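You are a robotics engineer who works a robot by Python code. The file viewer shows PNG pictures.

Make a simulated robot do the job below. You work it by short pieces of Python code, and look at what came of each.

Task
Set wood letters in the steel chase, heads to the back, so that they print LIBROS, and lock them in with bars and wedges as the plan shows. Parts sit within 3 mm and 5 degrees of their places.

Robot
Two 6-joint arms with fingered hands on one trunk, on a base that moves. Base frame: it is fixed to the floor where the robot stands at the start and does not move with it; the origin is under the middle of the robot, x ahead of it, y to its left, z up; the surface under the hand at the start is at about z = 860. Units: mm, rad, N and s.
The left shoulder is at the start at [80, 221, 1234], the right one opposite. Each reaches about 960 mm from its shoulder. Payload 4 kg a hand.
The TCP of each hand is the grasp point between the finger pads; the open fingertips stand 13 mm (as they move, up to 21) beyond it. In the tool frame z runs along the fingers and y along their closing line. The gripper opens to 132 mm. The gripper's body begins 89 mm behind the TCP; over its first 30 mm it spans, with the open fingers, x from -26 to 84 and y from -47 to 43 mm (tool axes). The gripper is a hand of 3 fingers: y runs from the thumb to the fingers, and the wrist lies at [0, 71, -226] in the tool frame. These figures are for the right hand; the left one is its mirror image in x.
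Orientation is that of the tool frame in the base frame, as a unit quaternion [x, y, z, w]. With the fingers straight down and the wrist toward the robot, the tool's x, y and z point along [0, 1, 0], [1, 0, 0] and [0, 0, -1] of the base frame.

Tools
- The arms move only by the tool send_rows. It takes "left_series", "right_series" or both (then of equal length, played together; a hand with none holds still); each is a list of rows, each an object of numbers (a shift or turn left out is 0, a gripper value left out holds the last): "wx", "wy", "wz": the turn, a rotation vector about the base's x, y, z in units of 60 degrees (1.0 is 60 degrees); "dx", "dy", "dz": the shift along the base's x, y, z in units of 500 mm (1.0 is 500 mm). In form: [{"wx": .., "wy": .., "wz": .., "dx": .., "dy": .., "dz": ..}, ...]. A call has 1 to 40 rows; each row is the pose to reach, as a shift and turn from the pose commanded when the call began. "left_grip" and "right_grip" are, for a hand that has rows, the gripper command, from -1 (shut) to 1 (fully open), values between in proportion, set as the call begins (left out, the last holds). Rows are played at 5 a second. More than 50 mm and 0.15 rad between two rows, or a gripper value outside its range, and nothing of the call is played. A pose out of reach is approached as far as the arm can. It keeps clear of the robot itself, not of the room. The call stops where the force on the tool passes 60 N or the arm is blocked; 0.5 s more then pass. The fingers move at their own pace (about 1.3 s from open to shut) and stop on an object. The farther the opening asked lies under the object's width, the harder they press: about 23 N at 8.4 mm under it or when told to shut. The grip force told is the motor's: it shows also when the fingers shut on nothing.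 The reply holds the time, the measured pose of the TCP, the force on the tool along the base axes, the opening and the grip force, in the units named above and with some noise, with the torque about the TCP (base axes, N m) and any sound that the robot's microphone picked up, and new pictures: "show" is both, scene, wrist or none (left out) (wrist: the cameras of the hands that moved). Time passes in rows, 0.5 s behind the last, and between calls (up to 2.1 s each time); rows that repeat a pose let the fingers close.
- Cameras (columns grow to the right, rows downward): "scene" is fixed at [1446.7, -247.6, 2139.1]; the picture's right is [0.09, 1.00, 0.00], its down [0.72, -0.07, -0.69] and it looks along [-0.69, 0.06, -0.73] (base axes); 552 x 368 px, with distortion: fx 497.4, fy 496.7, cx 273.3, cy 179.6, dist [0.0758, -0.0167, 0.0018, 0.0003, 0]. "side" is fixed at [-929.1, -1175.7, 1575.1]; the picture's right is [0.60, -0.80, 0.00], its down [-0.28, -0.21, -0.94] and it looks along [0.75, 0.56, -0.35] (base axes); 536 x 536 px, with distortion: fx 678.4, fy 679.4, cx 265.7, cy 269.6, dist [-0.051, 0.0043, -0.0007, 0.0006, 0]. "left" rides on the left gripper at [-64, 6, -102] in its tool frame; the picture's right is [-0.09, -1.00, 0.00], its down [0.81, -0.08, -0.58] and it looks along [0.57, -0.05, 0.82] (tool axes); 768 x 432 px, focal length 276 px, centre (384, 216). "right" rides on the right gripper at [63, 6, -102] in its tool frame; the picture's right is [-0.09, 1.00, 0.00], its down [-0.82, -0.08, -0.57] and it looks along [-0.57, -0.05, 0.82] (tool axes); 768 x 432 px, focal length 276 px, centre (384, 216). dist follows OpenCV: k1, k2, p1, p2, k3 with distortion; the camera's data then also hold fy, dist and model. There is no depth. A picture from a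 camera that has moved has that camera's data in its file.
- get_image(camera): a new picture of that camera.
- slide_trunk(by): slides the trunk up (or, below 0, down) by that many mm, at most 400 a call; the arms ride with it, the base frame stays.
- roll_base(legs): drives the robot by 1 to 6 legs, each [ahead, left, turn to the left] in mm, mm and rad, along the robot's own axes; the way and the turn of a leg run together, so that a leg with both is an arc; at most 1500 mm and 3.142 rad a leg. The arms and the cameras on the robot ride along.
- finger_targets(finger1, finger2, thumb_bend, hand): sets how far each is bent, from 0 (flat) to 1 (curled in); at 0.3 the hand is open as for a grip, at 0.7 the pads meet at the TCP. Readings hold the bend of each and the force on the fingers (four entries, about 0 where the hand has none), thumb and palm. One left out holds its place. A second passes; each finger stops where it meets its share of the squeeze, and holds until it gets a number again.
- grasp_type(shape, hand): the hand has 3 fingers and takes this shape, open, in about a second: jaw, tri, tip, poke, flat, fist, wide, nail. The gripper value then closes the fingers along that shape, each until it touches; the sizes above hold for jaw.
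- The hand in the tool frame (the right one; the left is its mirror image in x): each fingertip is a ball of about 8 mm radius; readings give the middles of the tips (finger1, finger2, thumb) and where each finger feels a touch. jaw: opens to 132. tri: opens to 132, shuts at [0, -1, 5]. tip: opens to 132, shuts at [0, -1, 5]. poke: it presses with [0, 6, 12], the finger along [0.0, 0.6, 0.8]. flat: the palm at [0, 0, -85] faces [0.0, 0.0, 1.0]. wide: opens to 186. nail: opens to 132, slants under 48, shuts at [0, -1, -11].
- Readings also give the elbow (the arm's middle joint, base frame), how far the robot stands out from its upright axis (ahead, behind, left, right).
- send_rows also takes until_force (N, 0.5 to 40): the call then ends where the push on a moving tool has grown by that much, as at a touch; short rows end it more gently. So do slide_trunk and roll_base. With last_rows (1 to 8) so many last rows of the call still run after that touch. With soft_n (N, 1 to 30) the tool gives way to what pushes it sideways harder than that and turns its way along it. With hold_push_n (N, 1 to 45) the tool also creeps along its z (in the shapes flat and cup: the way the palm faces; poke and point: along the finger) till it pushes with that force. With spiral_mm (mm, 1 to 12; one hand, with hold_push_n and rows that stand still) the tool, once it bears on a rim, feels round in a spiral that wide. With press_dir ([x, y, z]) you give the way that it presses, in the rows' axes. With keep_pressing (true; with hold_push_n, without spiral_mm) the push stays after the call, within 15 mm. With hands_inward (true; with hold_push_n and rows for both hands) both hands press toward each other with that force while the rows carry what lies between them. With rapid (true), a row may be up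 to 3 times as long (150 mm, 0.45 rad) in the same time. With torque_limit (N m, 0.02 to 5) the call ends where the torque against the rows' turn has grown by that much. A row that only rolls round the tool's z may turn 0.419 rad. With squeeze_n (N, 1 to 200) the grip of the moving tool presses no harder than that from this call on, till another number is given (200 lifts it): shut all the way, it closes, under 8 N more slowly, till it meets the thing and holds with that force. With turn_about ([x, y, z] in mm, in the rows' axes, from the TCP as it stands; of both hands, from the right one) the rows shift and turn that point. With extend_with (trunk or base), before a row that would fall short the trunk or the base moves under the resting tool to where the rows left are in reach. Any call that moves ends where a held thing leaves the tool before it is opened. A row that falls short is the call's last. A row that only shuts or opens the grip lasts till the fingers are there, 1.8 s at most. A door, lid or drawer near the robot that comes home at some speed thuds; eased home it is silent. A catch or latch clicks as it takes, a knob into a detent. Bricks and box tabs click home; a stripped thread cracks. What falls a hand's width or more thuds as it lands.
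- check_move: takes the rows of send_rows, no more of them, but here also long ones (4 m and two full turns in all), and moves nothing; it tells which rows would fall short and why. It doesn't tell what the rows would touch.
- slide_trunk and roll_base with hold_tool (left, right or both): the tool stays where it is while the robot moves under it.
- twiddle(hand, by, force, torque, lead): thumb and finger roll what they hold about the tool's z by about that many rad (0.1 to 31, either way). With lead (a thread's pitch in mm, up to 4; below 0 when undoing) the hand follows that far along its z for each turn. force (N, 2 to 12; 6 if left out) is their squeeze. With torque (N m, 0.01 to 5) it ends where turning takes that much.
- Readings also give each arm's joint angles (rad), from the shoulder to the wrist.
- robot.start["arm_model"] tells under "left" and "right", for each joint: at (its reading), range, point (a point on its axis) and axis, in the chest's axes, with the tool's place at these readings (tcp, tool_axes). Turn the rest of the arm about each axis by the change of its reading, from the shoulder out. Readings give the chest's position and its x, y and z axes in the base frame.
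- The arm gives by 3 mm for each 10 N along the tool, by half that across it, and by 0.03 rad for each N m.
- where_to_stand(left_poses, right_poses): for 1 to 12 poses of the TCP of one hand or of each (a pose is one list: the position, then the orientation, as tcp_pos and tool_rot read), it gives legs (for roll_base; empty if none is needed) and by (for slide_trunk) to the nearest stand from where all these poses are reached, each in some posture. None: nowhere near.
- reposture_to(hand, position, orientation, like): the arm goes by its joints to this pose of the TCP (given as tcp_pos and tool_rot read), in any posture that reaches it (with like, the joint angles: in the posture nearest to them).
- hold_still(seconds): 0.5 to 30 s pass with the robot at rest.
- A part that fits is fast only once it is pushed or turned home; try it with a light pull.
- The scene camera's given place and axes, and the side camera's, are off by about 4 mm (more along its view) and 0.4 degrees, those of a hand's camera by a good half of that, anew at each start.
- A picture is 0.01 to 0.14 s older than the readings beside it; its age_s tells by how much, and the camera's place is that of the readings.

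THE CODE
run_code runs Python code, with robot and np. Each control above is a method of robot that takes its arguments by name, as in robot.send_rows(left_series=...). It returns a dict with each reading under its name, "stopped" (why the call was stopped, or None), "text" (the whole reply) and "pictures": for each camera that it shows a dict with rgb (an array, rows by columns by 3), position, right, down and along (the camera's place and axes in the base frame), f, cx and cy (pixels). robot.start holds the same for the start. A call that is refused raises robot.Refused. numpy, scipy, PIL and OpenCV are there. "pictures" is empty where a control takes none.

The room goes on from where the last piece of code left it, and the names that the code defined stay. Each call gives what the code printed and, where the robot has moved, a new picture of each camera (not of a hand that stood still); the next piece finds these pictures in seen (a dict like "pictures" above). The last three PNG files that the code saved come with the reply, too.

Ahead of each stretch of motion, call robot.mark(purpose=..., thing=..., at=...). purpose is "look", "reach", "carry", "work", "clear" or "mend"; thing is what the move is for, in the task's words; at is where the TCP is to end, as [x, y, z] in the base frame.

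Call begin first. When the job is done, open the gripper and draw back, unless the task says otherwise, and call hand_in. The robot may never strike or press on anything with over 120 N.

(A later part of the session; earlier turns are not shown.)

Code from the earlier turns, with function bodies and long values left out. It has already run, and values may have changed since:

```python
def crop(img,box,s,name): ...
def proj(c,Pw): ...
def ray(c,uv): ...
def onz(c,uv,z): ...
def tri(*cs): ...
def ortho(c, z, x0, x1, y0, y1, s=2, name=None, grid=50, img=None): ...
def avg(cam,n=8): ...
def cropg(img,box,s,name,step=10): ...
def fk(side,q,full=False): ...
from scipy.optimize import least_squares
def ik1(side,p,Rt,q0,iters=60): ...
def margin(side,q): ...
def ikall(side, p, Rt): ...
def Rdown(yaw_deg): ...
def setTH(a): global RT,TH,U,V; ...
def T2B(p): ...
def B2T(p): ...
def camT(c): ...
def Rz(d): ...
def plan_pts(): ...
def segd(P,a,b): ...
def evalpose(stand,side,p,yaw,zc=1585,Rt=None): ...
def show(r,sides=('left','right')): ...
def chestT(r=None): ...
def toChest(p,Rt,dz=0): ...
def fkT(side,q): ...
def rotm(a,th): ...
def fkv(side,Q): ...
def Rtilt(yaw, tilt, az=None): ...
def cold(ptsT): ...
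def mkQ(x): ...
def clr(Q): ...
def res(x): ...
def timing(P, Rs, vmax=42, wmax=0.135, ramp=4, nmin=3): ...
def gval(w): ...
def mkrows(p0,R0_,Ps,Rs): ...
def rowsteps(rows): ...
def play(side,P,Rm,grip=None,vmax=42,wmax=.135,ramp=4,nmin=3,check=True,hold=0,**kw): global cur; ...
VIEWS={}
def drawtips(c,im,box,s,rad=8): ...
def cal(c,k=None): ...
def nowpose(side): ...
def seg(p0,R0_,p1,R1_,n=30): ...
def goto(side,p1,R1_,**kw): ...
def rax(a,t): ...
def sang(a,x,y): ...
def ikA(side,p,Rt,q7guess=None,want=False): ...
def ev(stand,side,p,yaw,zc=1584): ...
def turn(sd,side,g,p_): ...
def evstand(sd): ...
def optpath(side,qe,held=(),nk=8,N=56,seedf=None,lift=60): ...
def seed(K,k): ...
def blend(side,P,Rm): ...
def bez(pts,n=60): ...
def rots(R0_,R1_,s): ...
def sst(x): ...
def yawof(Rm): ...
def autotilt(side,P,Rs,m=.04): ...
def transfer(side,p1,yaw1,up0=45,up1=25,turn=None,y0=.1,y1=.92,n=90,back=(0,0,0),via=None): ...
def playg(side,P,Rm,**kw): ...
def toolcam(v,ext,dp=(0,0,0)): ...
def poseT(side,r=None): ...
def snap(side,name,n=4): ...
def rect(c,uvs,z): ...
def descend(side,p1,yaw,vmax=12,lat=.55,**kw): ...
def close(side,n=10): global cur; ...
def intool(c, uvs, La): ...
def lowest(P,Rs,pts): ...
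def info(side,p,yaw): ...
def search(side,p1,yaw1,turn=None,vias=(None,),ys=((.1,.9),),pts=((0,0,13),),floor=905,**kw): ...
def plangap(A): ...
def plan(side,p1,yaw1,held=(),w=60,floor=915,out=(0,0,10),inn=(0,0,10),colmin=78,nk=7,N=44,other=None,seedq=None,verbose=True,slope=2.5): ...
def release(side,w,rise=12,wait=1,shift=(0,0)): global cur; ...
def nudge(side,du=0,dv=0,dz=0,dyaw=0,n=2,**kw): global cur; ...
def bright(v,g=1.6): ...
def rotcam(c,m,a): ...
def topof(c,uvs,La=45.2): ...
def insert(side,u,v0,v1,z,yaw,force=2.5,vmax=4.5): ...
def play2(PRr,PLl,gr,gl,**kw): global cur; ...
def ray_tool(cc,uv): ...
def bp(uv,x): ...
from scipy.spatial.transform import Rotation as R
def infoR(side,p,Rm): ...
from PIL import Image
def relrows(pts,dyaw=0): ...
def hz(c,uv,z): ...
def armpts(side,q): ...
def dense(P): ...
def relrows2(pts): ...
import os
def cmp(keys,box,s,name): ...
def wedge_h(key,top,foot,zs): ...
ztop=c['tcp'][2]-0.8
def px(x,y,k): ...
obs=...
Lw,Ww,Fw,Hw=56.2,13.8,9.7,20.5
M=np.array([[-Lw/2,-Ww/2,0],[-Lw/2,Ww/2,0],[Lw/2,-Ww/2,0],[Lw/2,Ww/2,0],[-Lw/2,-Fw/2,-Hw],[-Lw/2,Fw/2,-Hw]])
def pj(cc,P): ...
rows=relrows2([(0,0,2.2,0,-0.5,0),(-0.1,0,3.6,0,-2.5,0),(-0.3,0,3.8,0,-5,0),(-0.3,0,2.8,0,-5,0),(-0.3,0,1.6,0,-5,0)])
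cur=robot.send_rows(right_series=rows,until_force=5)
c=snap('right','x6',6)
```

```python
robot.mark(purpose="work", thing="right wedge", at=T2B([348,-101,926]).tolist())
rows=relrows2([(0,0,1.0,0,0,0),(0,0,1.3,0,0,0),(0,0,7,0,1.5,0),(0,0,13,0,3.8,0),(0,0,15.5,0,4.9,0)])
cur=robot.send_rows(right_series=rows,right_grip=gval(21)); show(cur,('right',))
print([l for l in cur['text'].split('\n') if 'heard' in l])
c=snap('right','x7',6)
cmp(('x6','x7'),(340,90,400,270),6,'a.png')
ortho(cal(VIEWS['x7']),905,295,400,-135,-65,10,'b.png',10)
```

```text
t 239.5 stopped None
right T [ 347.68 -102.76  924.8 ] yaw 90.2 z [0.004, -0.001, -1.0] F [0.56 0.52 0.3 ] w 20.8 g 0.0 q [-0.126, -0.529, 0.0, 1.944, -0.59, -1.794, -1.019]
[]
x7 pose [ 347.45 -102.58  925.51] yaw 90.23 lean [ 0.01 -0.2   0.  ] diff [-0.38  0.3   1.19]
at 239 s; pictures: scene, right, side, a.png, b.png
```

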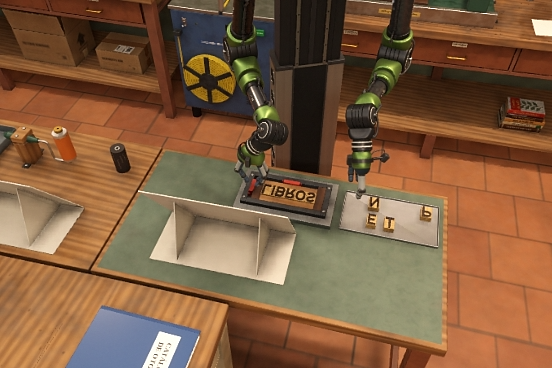

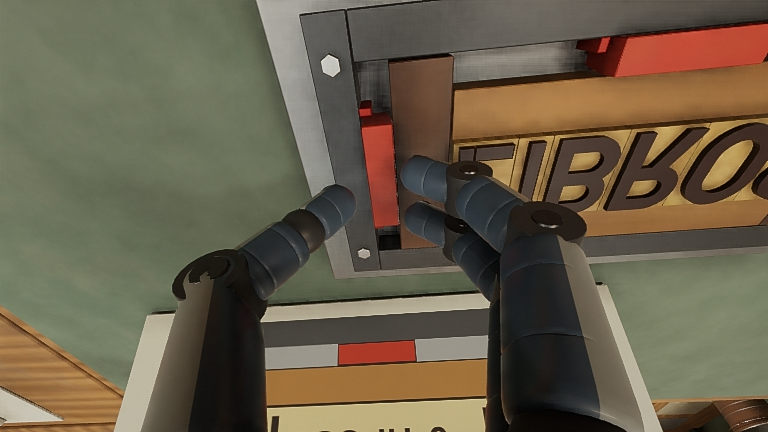

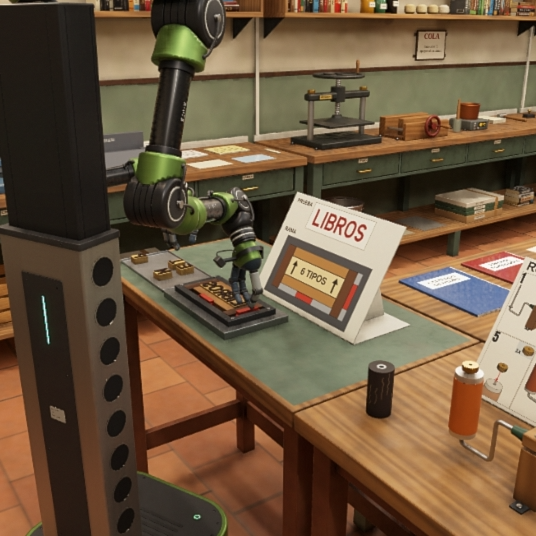

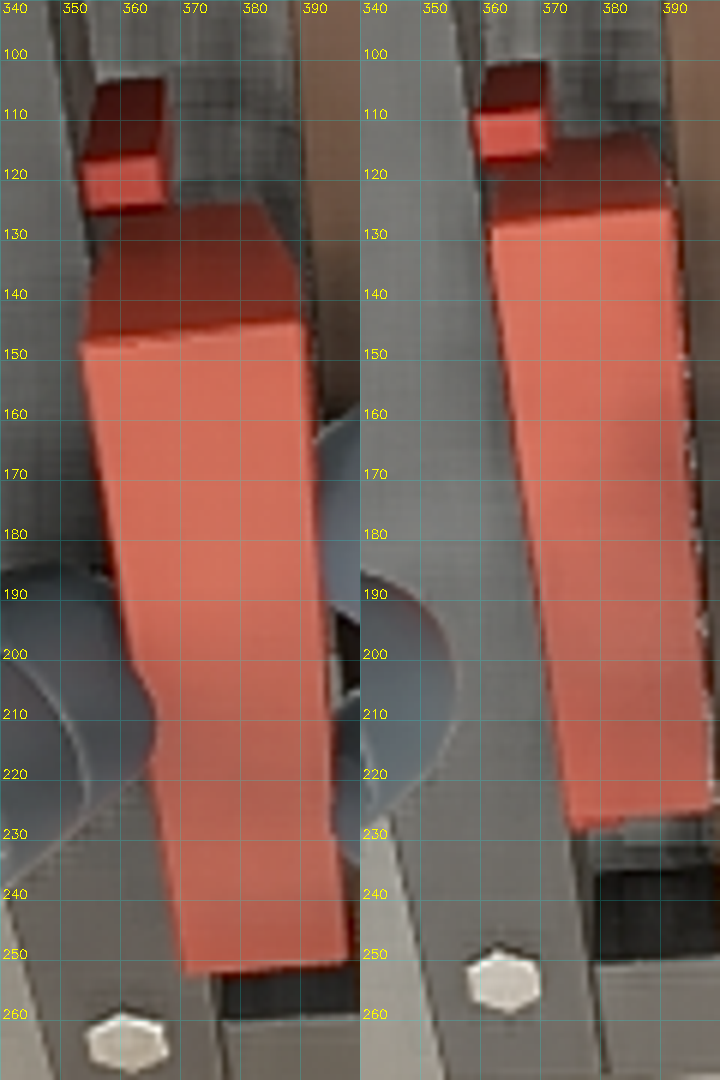

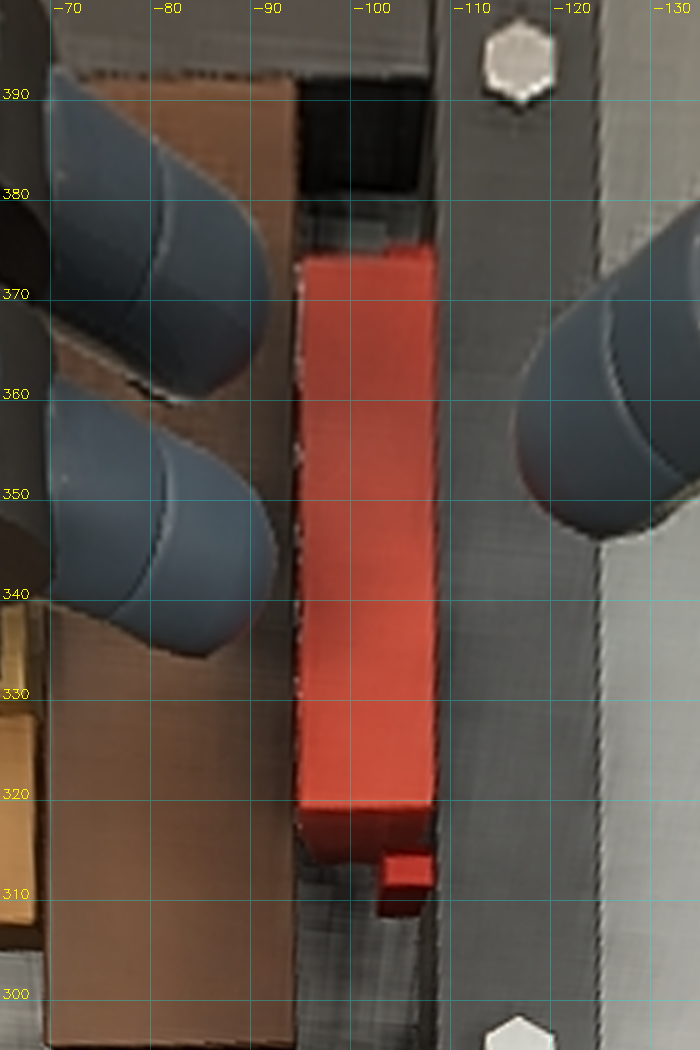

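```python
robot.mark(purpose="work", thing="right wedge", at=T2B([347.4,-101.3,913]).tolist())
pts=[(0,0.6,-1.5),(0,1.2,-4)]+[(0,1.2,-4-2.2*k) for k in range(1,9)]
cur=robot.send_rows(right_series=relrows2(pts),right_grip=-1,until_force=18); show(cur,('right',))
print([l for l in cur['text'].split('\n') if 'heard' in l])
c=snap('right','x8',6)
print(c['tips'], cur['right_finger forces'], cur.get('right_touch'))
cmp(('x7','x8'),(340,90,400,160),9,'a.png')
```

```text
t 241.9 stopped stopped in row 10 (right hand): the force on the tool changed by as much as was asked; the commanded pose now lies on the row's line, as far along as the tool got
right T [ 350.21 -100.04  916.8 ] yaw 90.2 z [0.002, 0.0, -1.0] F [-0.82  1.4   3.2 ] w 0.0 g 10.3 q [-0.129, -0.513, 0.0, 1.902, -0.585, -1.777, -1.004]
['heard: snap']
x8 pose [ 349.6  -100.38  915.89] yaw 90.25 lean [ 0.02 -0.09  0.  ] diff [-1.01 -0.56 -1.51]
[[ 12.4   2.5   3.9]
 [-11.7   3.3   3.2]
 [  0.4  -3.4   2.4]] [0.1, 0.0, 0.1, 0.0, 0.1, 0.0] None
at 242 s; pictures: scene, right, side, a.png
```

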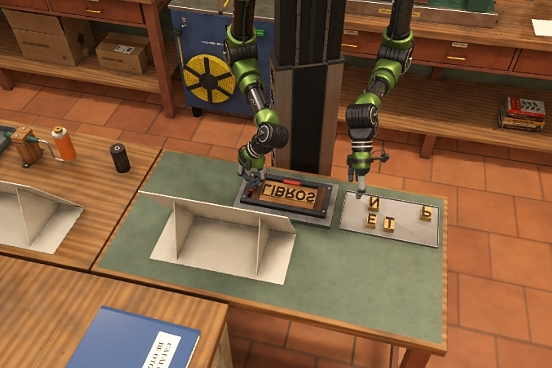

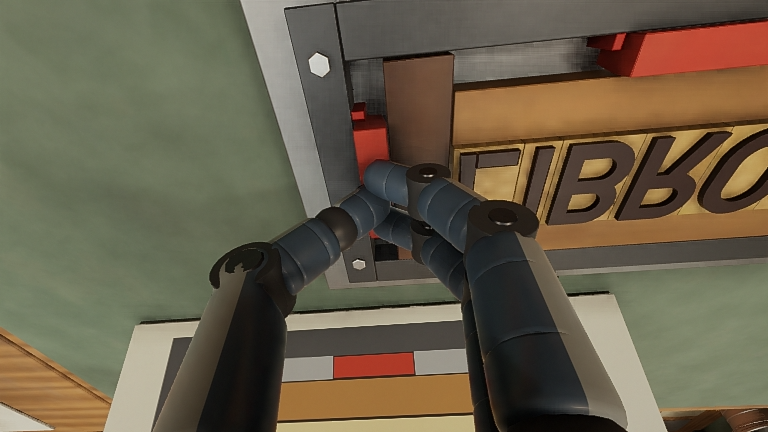

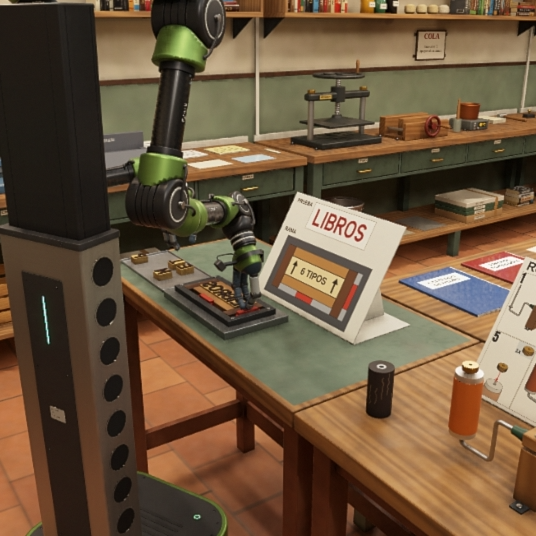

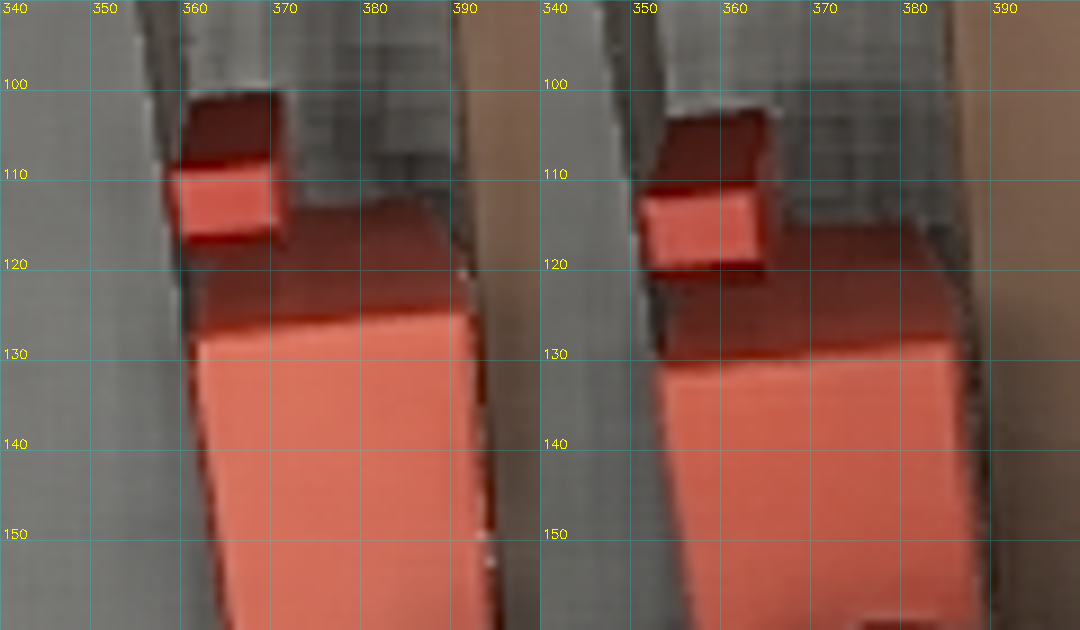

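```python
p0,R0=poseT('right'); p1=np.array([352,-95,1000.])
info('right',p1,90)
Pd=np.linspace(p0,p1,40); Rd=rots(R0,Rdown(90),np.linspace(0,1,40))
robot.mark(purpose="clear", thing="right wedge", at=T2B(p1).tolist())
r=play('right',Pd,Rd,grip=gval(100),vmax=28,ramp=2)
c=snap('right','fin',8)
cc=cal(VIEWS['fin'])
g=np.clip(255*(np.clip(c['rgb'],0,255)/255.)**0.75,0,255).astype(np.uint8)
ortho(cc,897,275,420,-135,165,4,'a.png',10,img=g)
c2=snap('left','finL',8)
ortho(cal(VIEWS['finL']),897,275,420,-135,165,4,'b.png',10)
```

```text
right [ 352.  -95. 1000.] 90 True [-0.15 -0.53  2.16 -0.62 -1.99 -1.13] m 0.01 col 125
5 rows t 243.3 stopped None
right T [351.88 -94.34 997.8 ] yaw 90.2 z [0.004, -0.001, -1.0] F [ 0.48 -0.15 -0.4 ] w 100.4 g 0.1 q [-0.152, -0.541, 0.0, 2.161, -0.62, -1.977, -1.119]
fin pose [351.27 -94.63 997.13] yaw 90.21 lean [-0.02 -0.2   0.  ] diff [-1.01 -0.48 -1.11]
finL pose [349.85 241.79 986.1 ] yaw -162.12 lean [ 0.28 -0.11  0.  ] diff [-0.52 -2.59 -1.5 ]
at 243 s; pictures: scene, right, side, a.png, b.png
```

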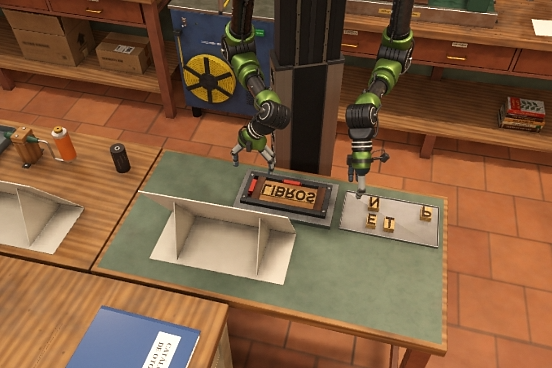

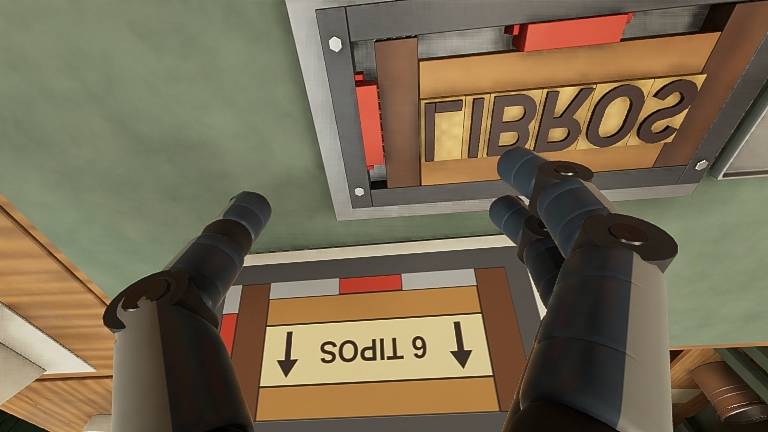

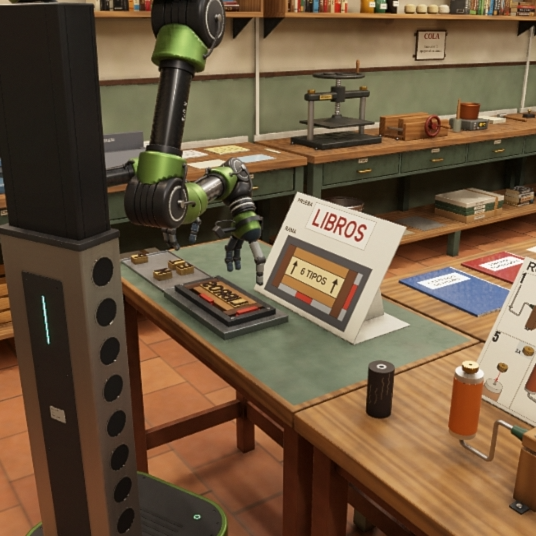

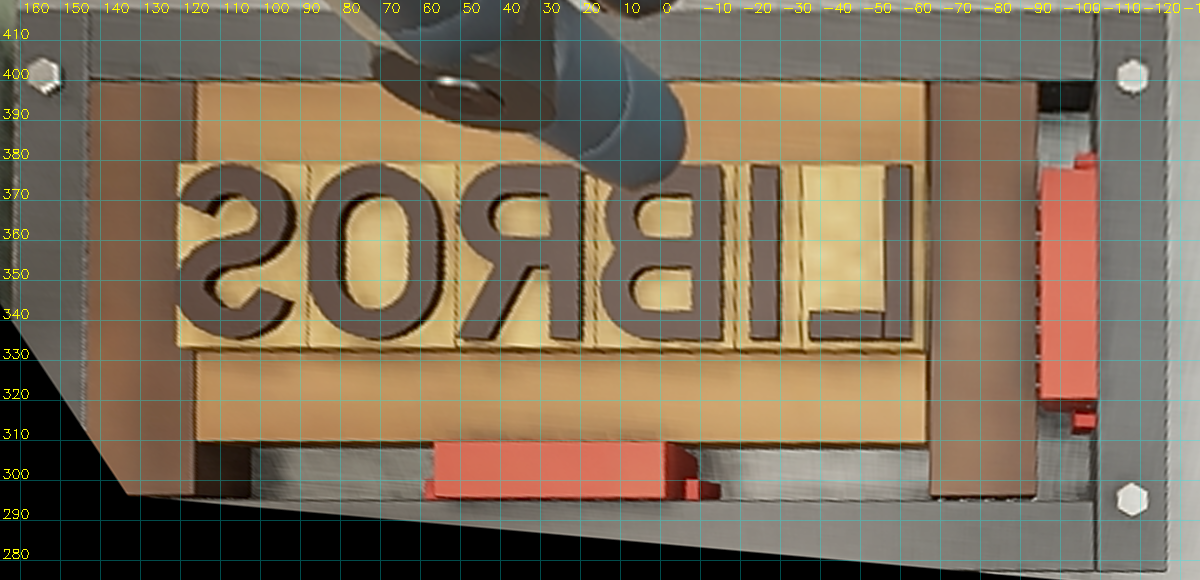

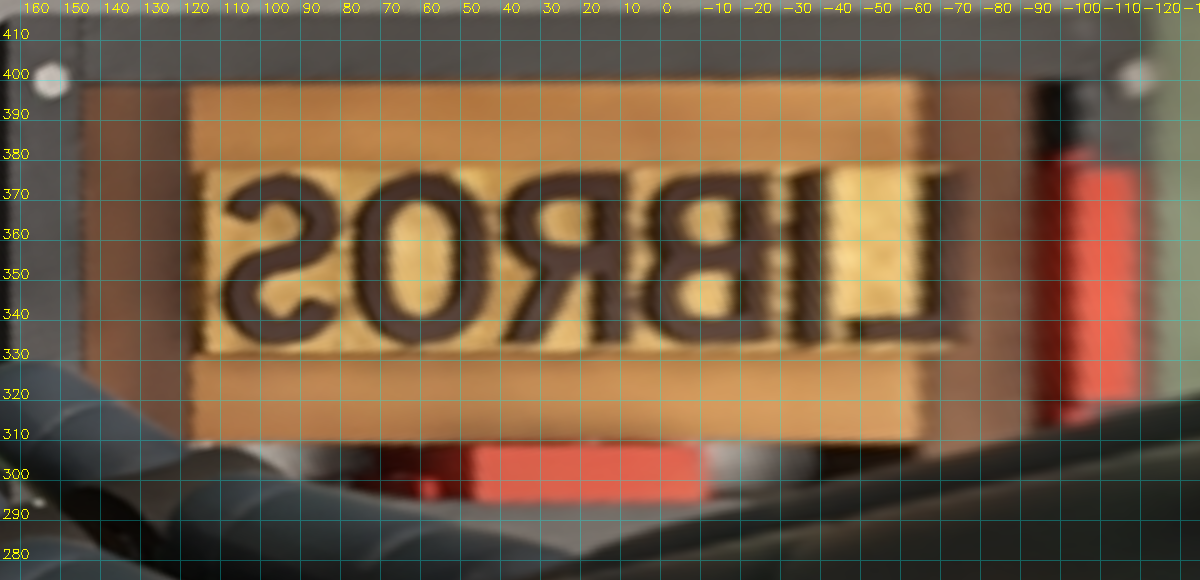

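```python
ortho(cal(VIEWS['S4']),904.3,325,385,75,125,10,'t.png',5); a=Image.open('t.png').convert('RGB').copy()
ortho(cal(VIEWS['fin']),904.3,325,385,75,125,10,'t.png',5,img=g); b=Image.open('t.png').convert('RGB').copy()
ortho(cal(VIEWS['w8']),904.3,325,385,-28,22,10,'t.png',5); d=Image.open('t.png').convert('RGB').copy()
Image.fromarray(np.hstack([np.array(a),np.array(b),np.array(d)])).save('a.png'); os.remove('t.png')
ortho(cal(VIEWS['fin']),901,275,420,-135,165,4,'b.png',10,img=g)
im=avg('scene',8); im=im['rgb'] if isinstance(im,dict) else im
crop(np.clip(im,0,255).astype(np.uint8),(130,140,460,300),4,'c.png')
```

```text
at 243 s; pictures: a.png, b.png, c.png
```

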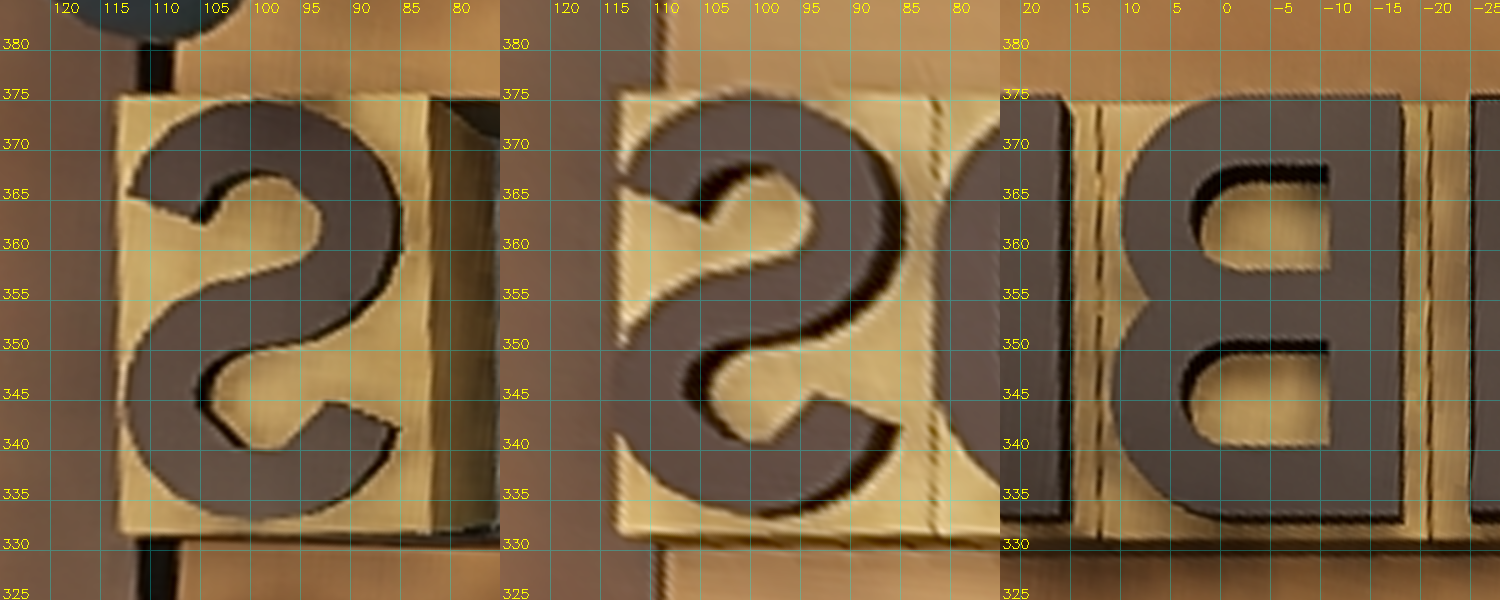

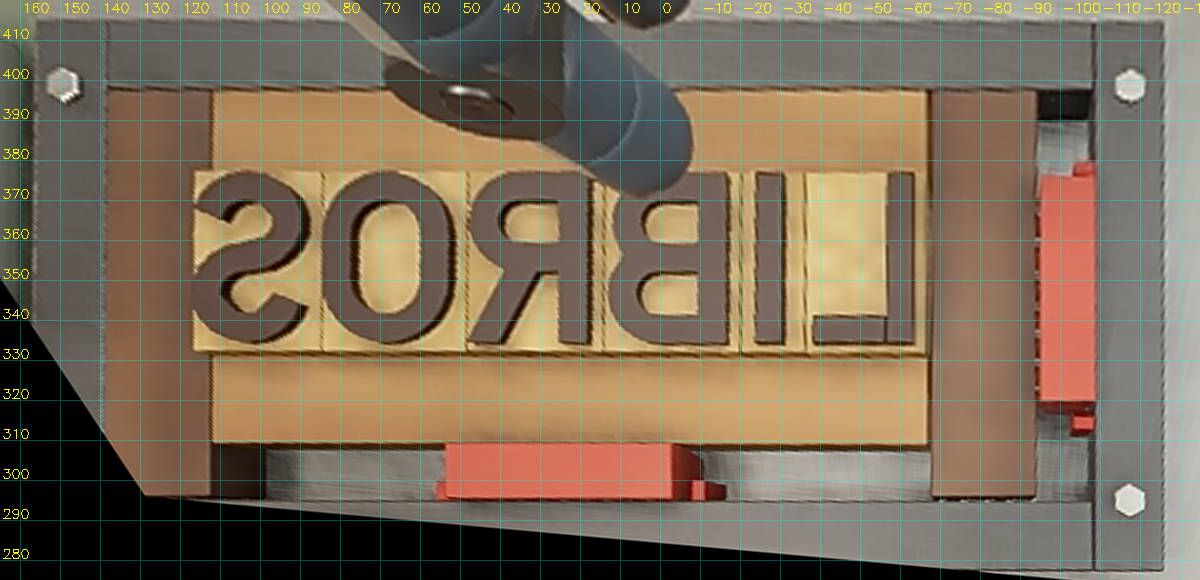

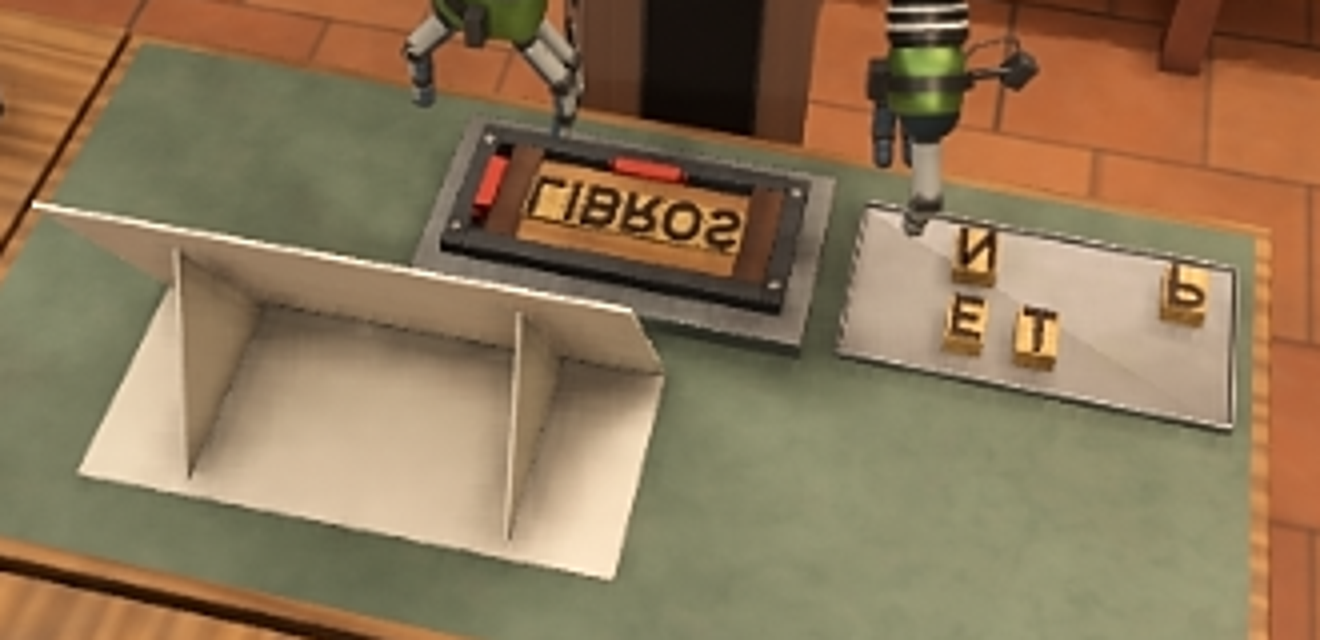

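Request:
hand_in()

```text
Handed in.
```

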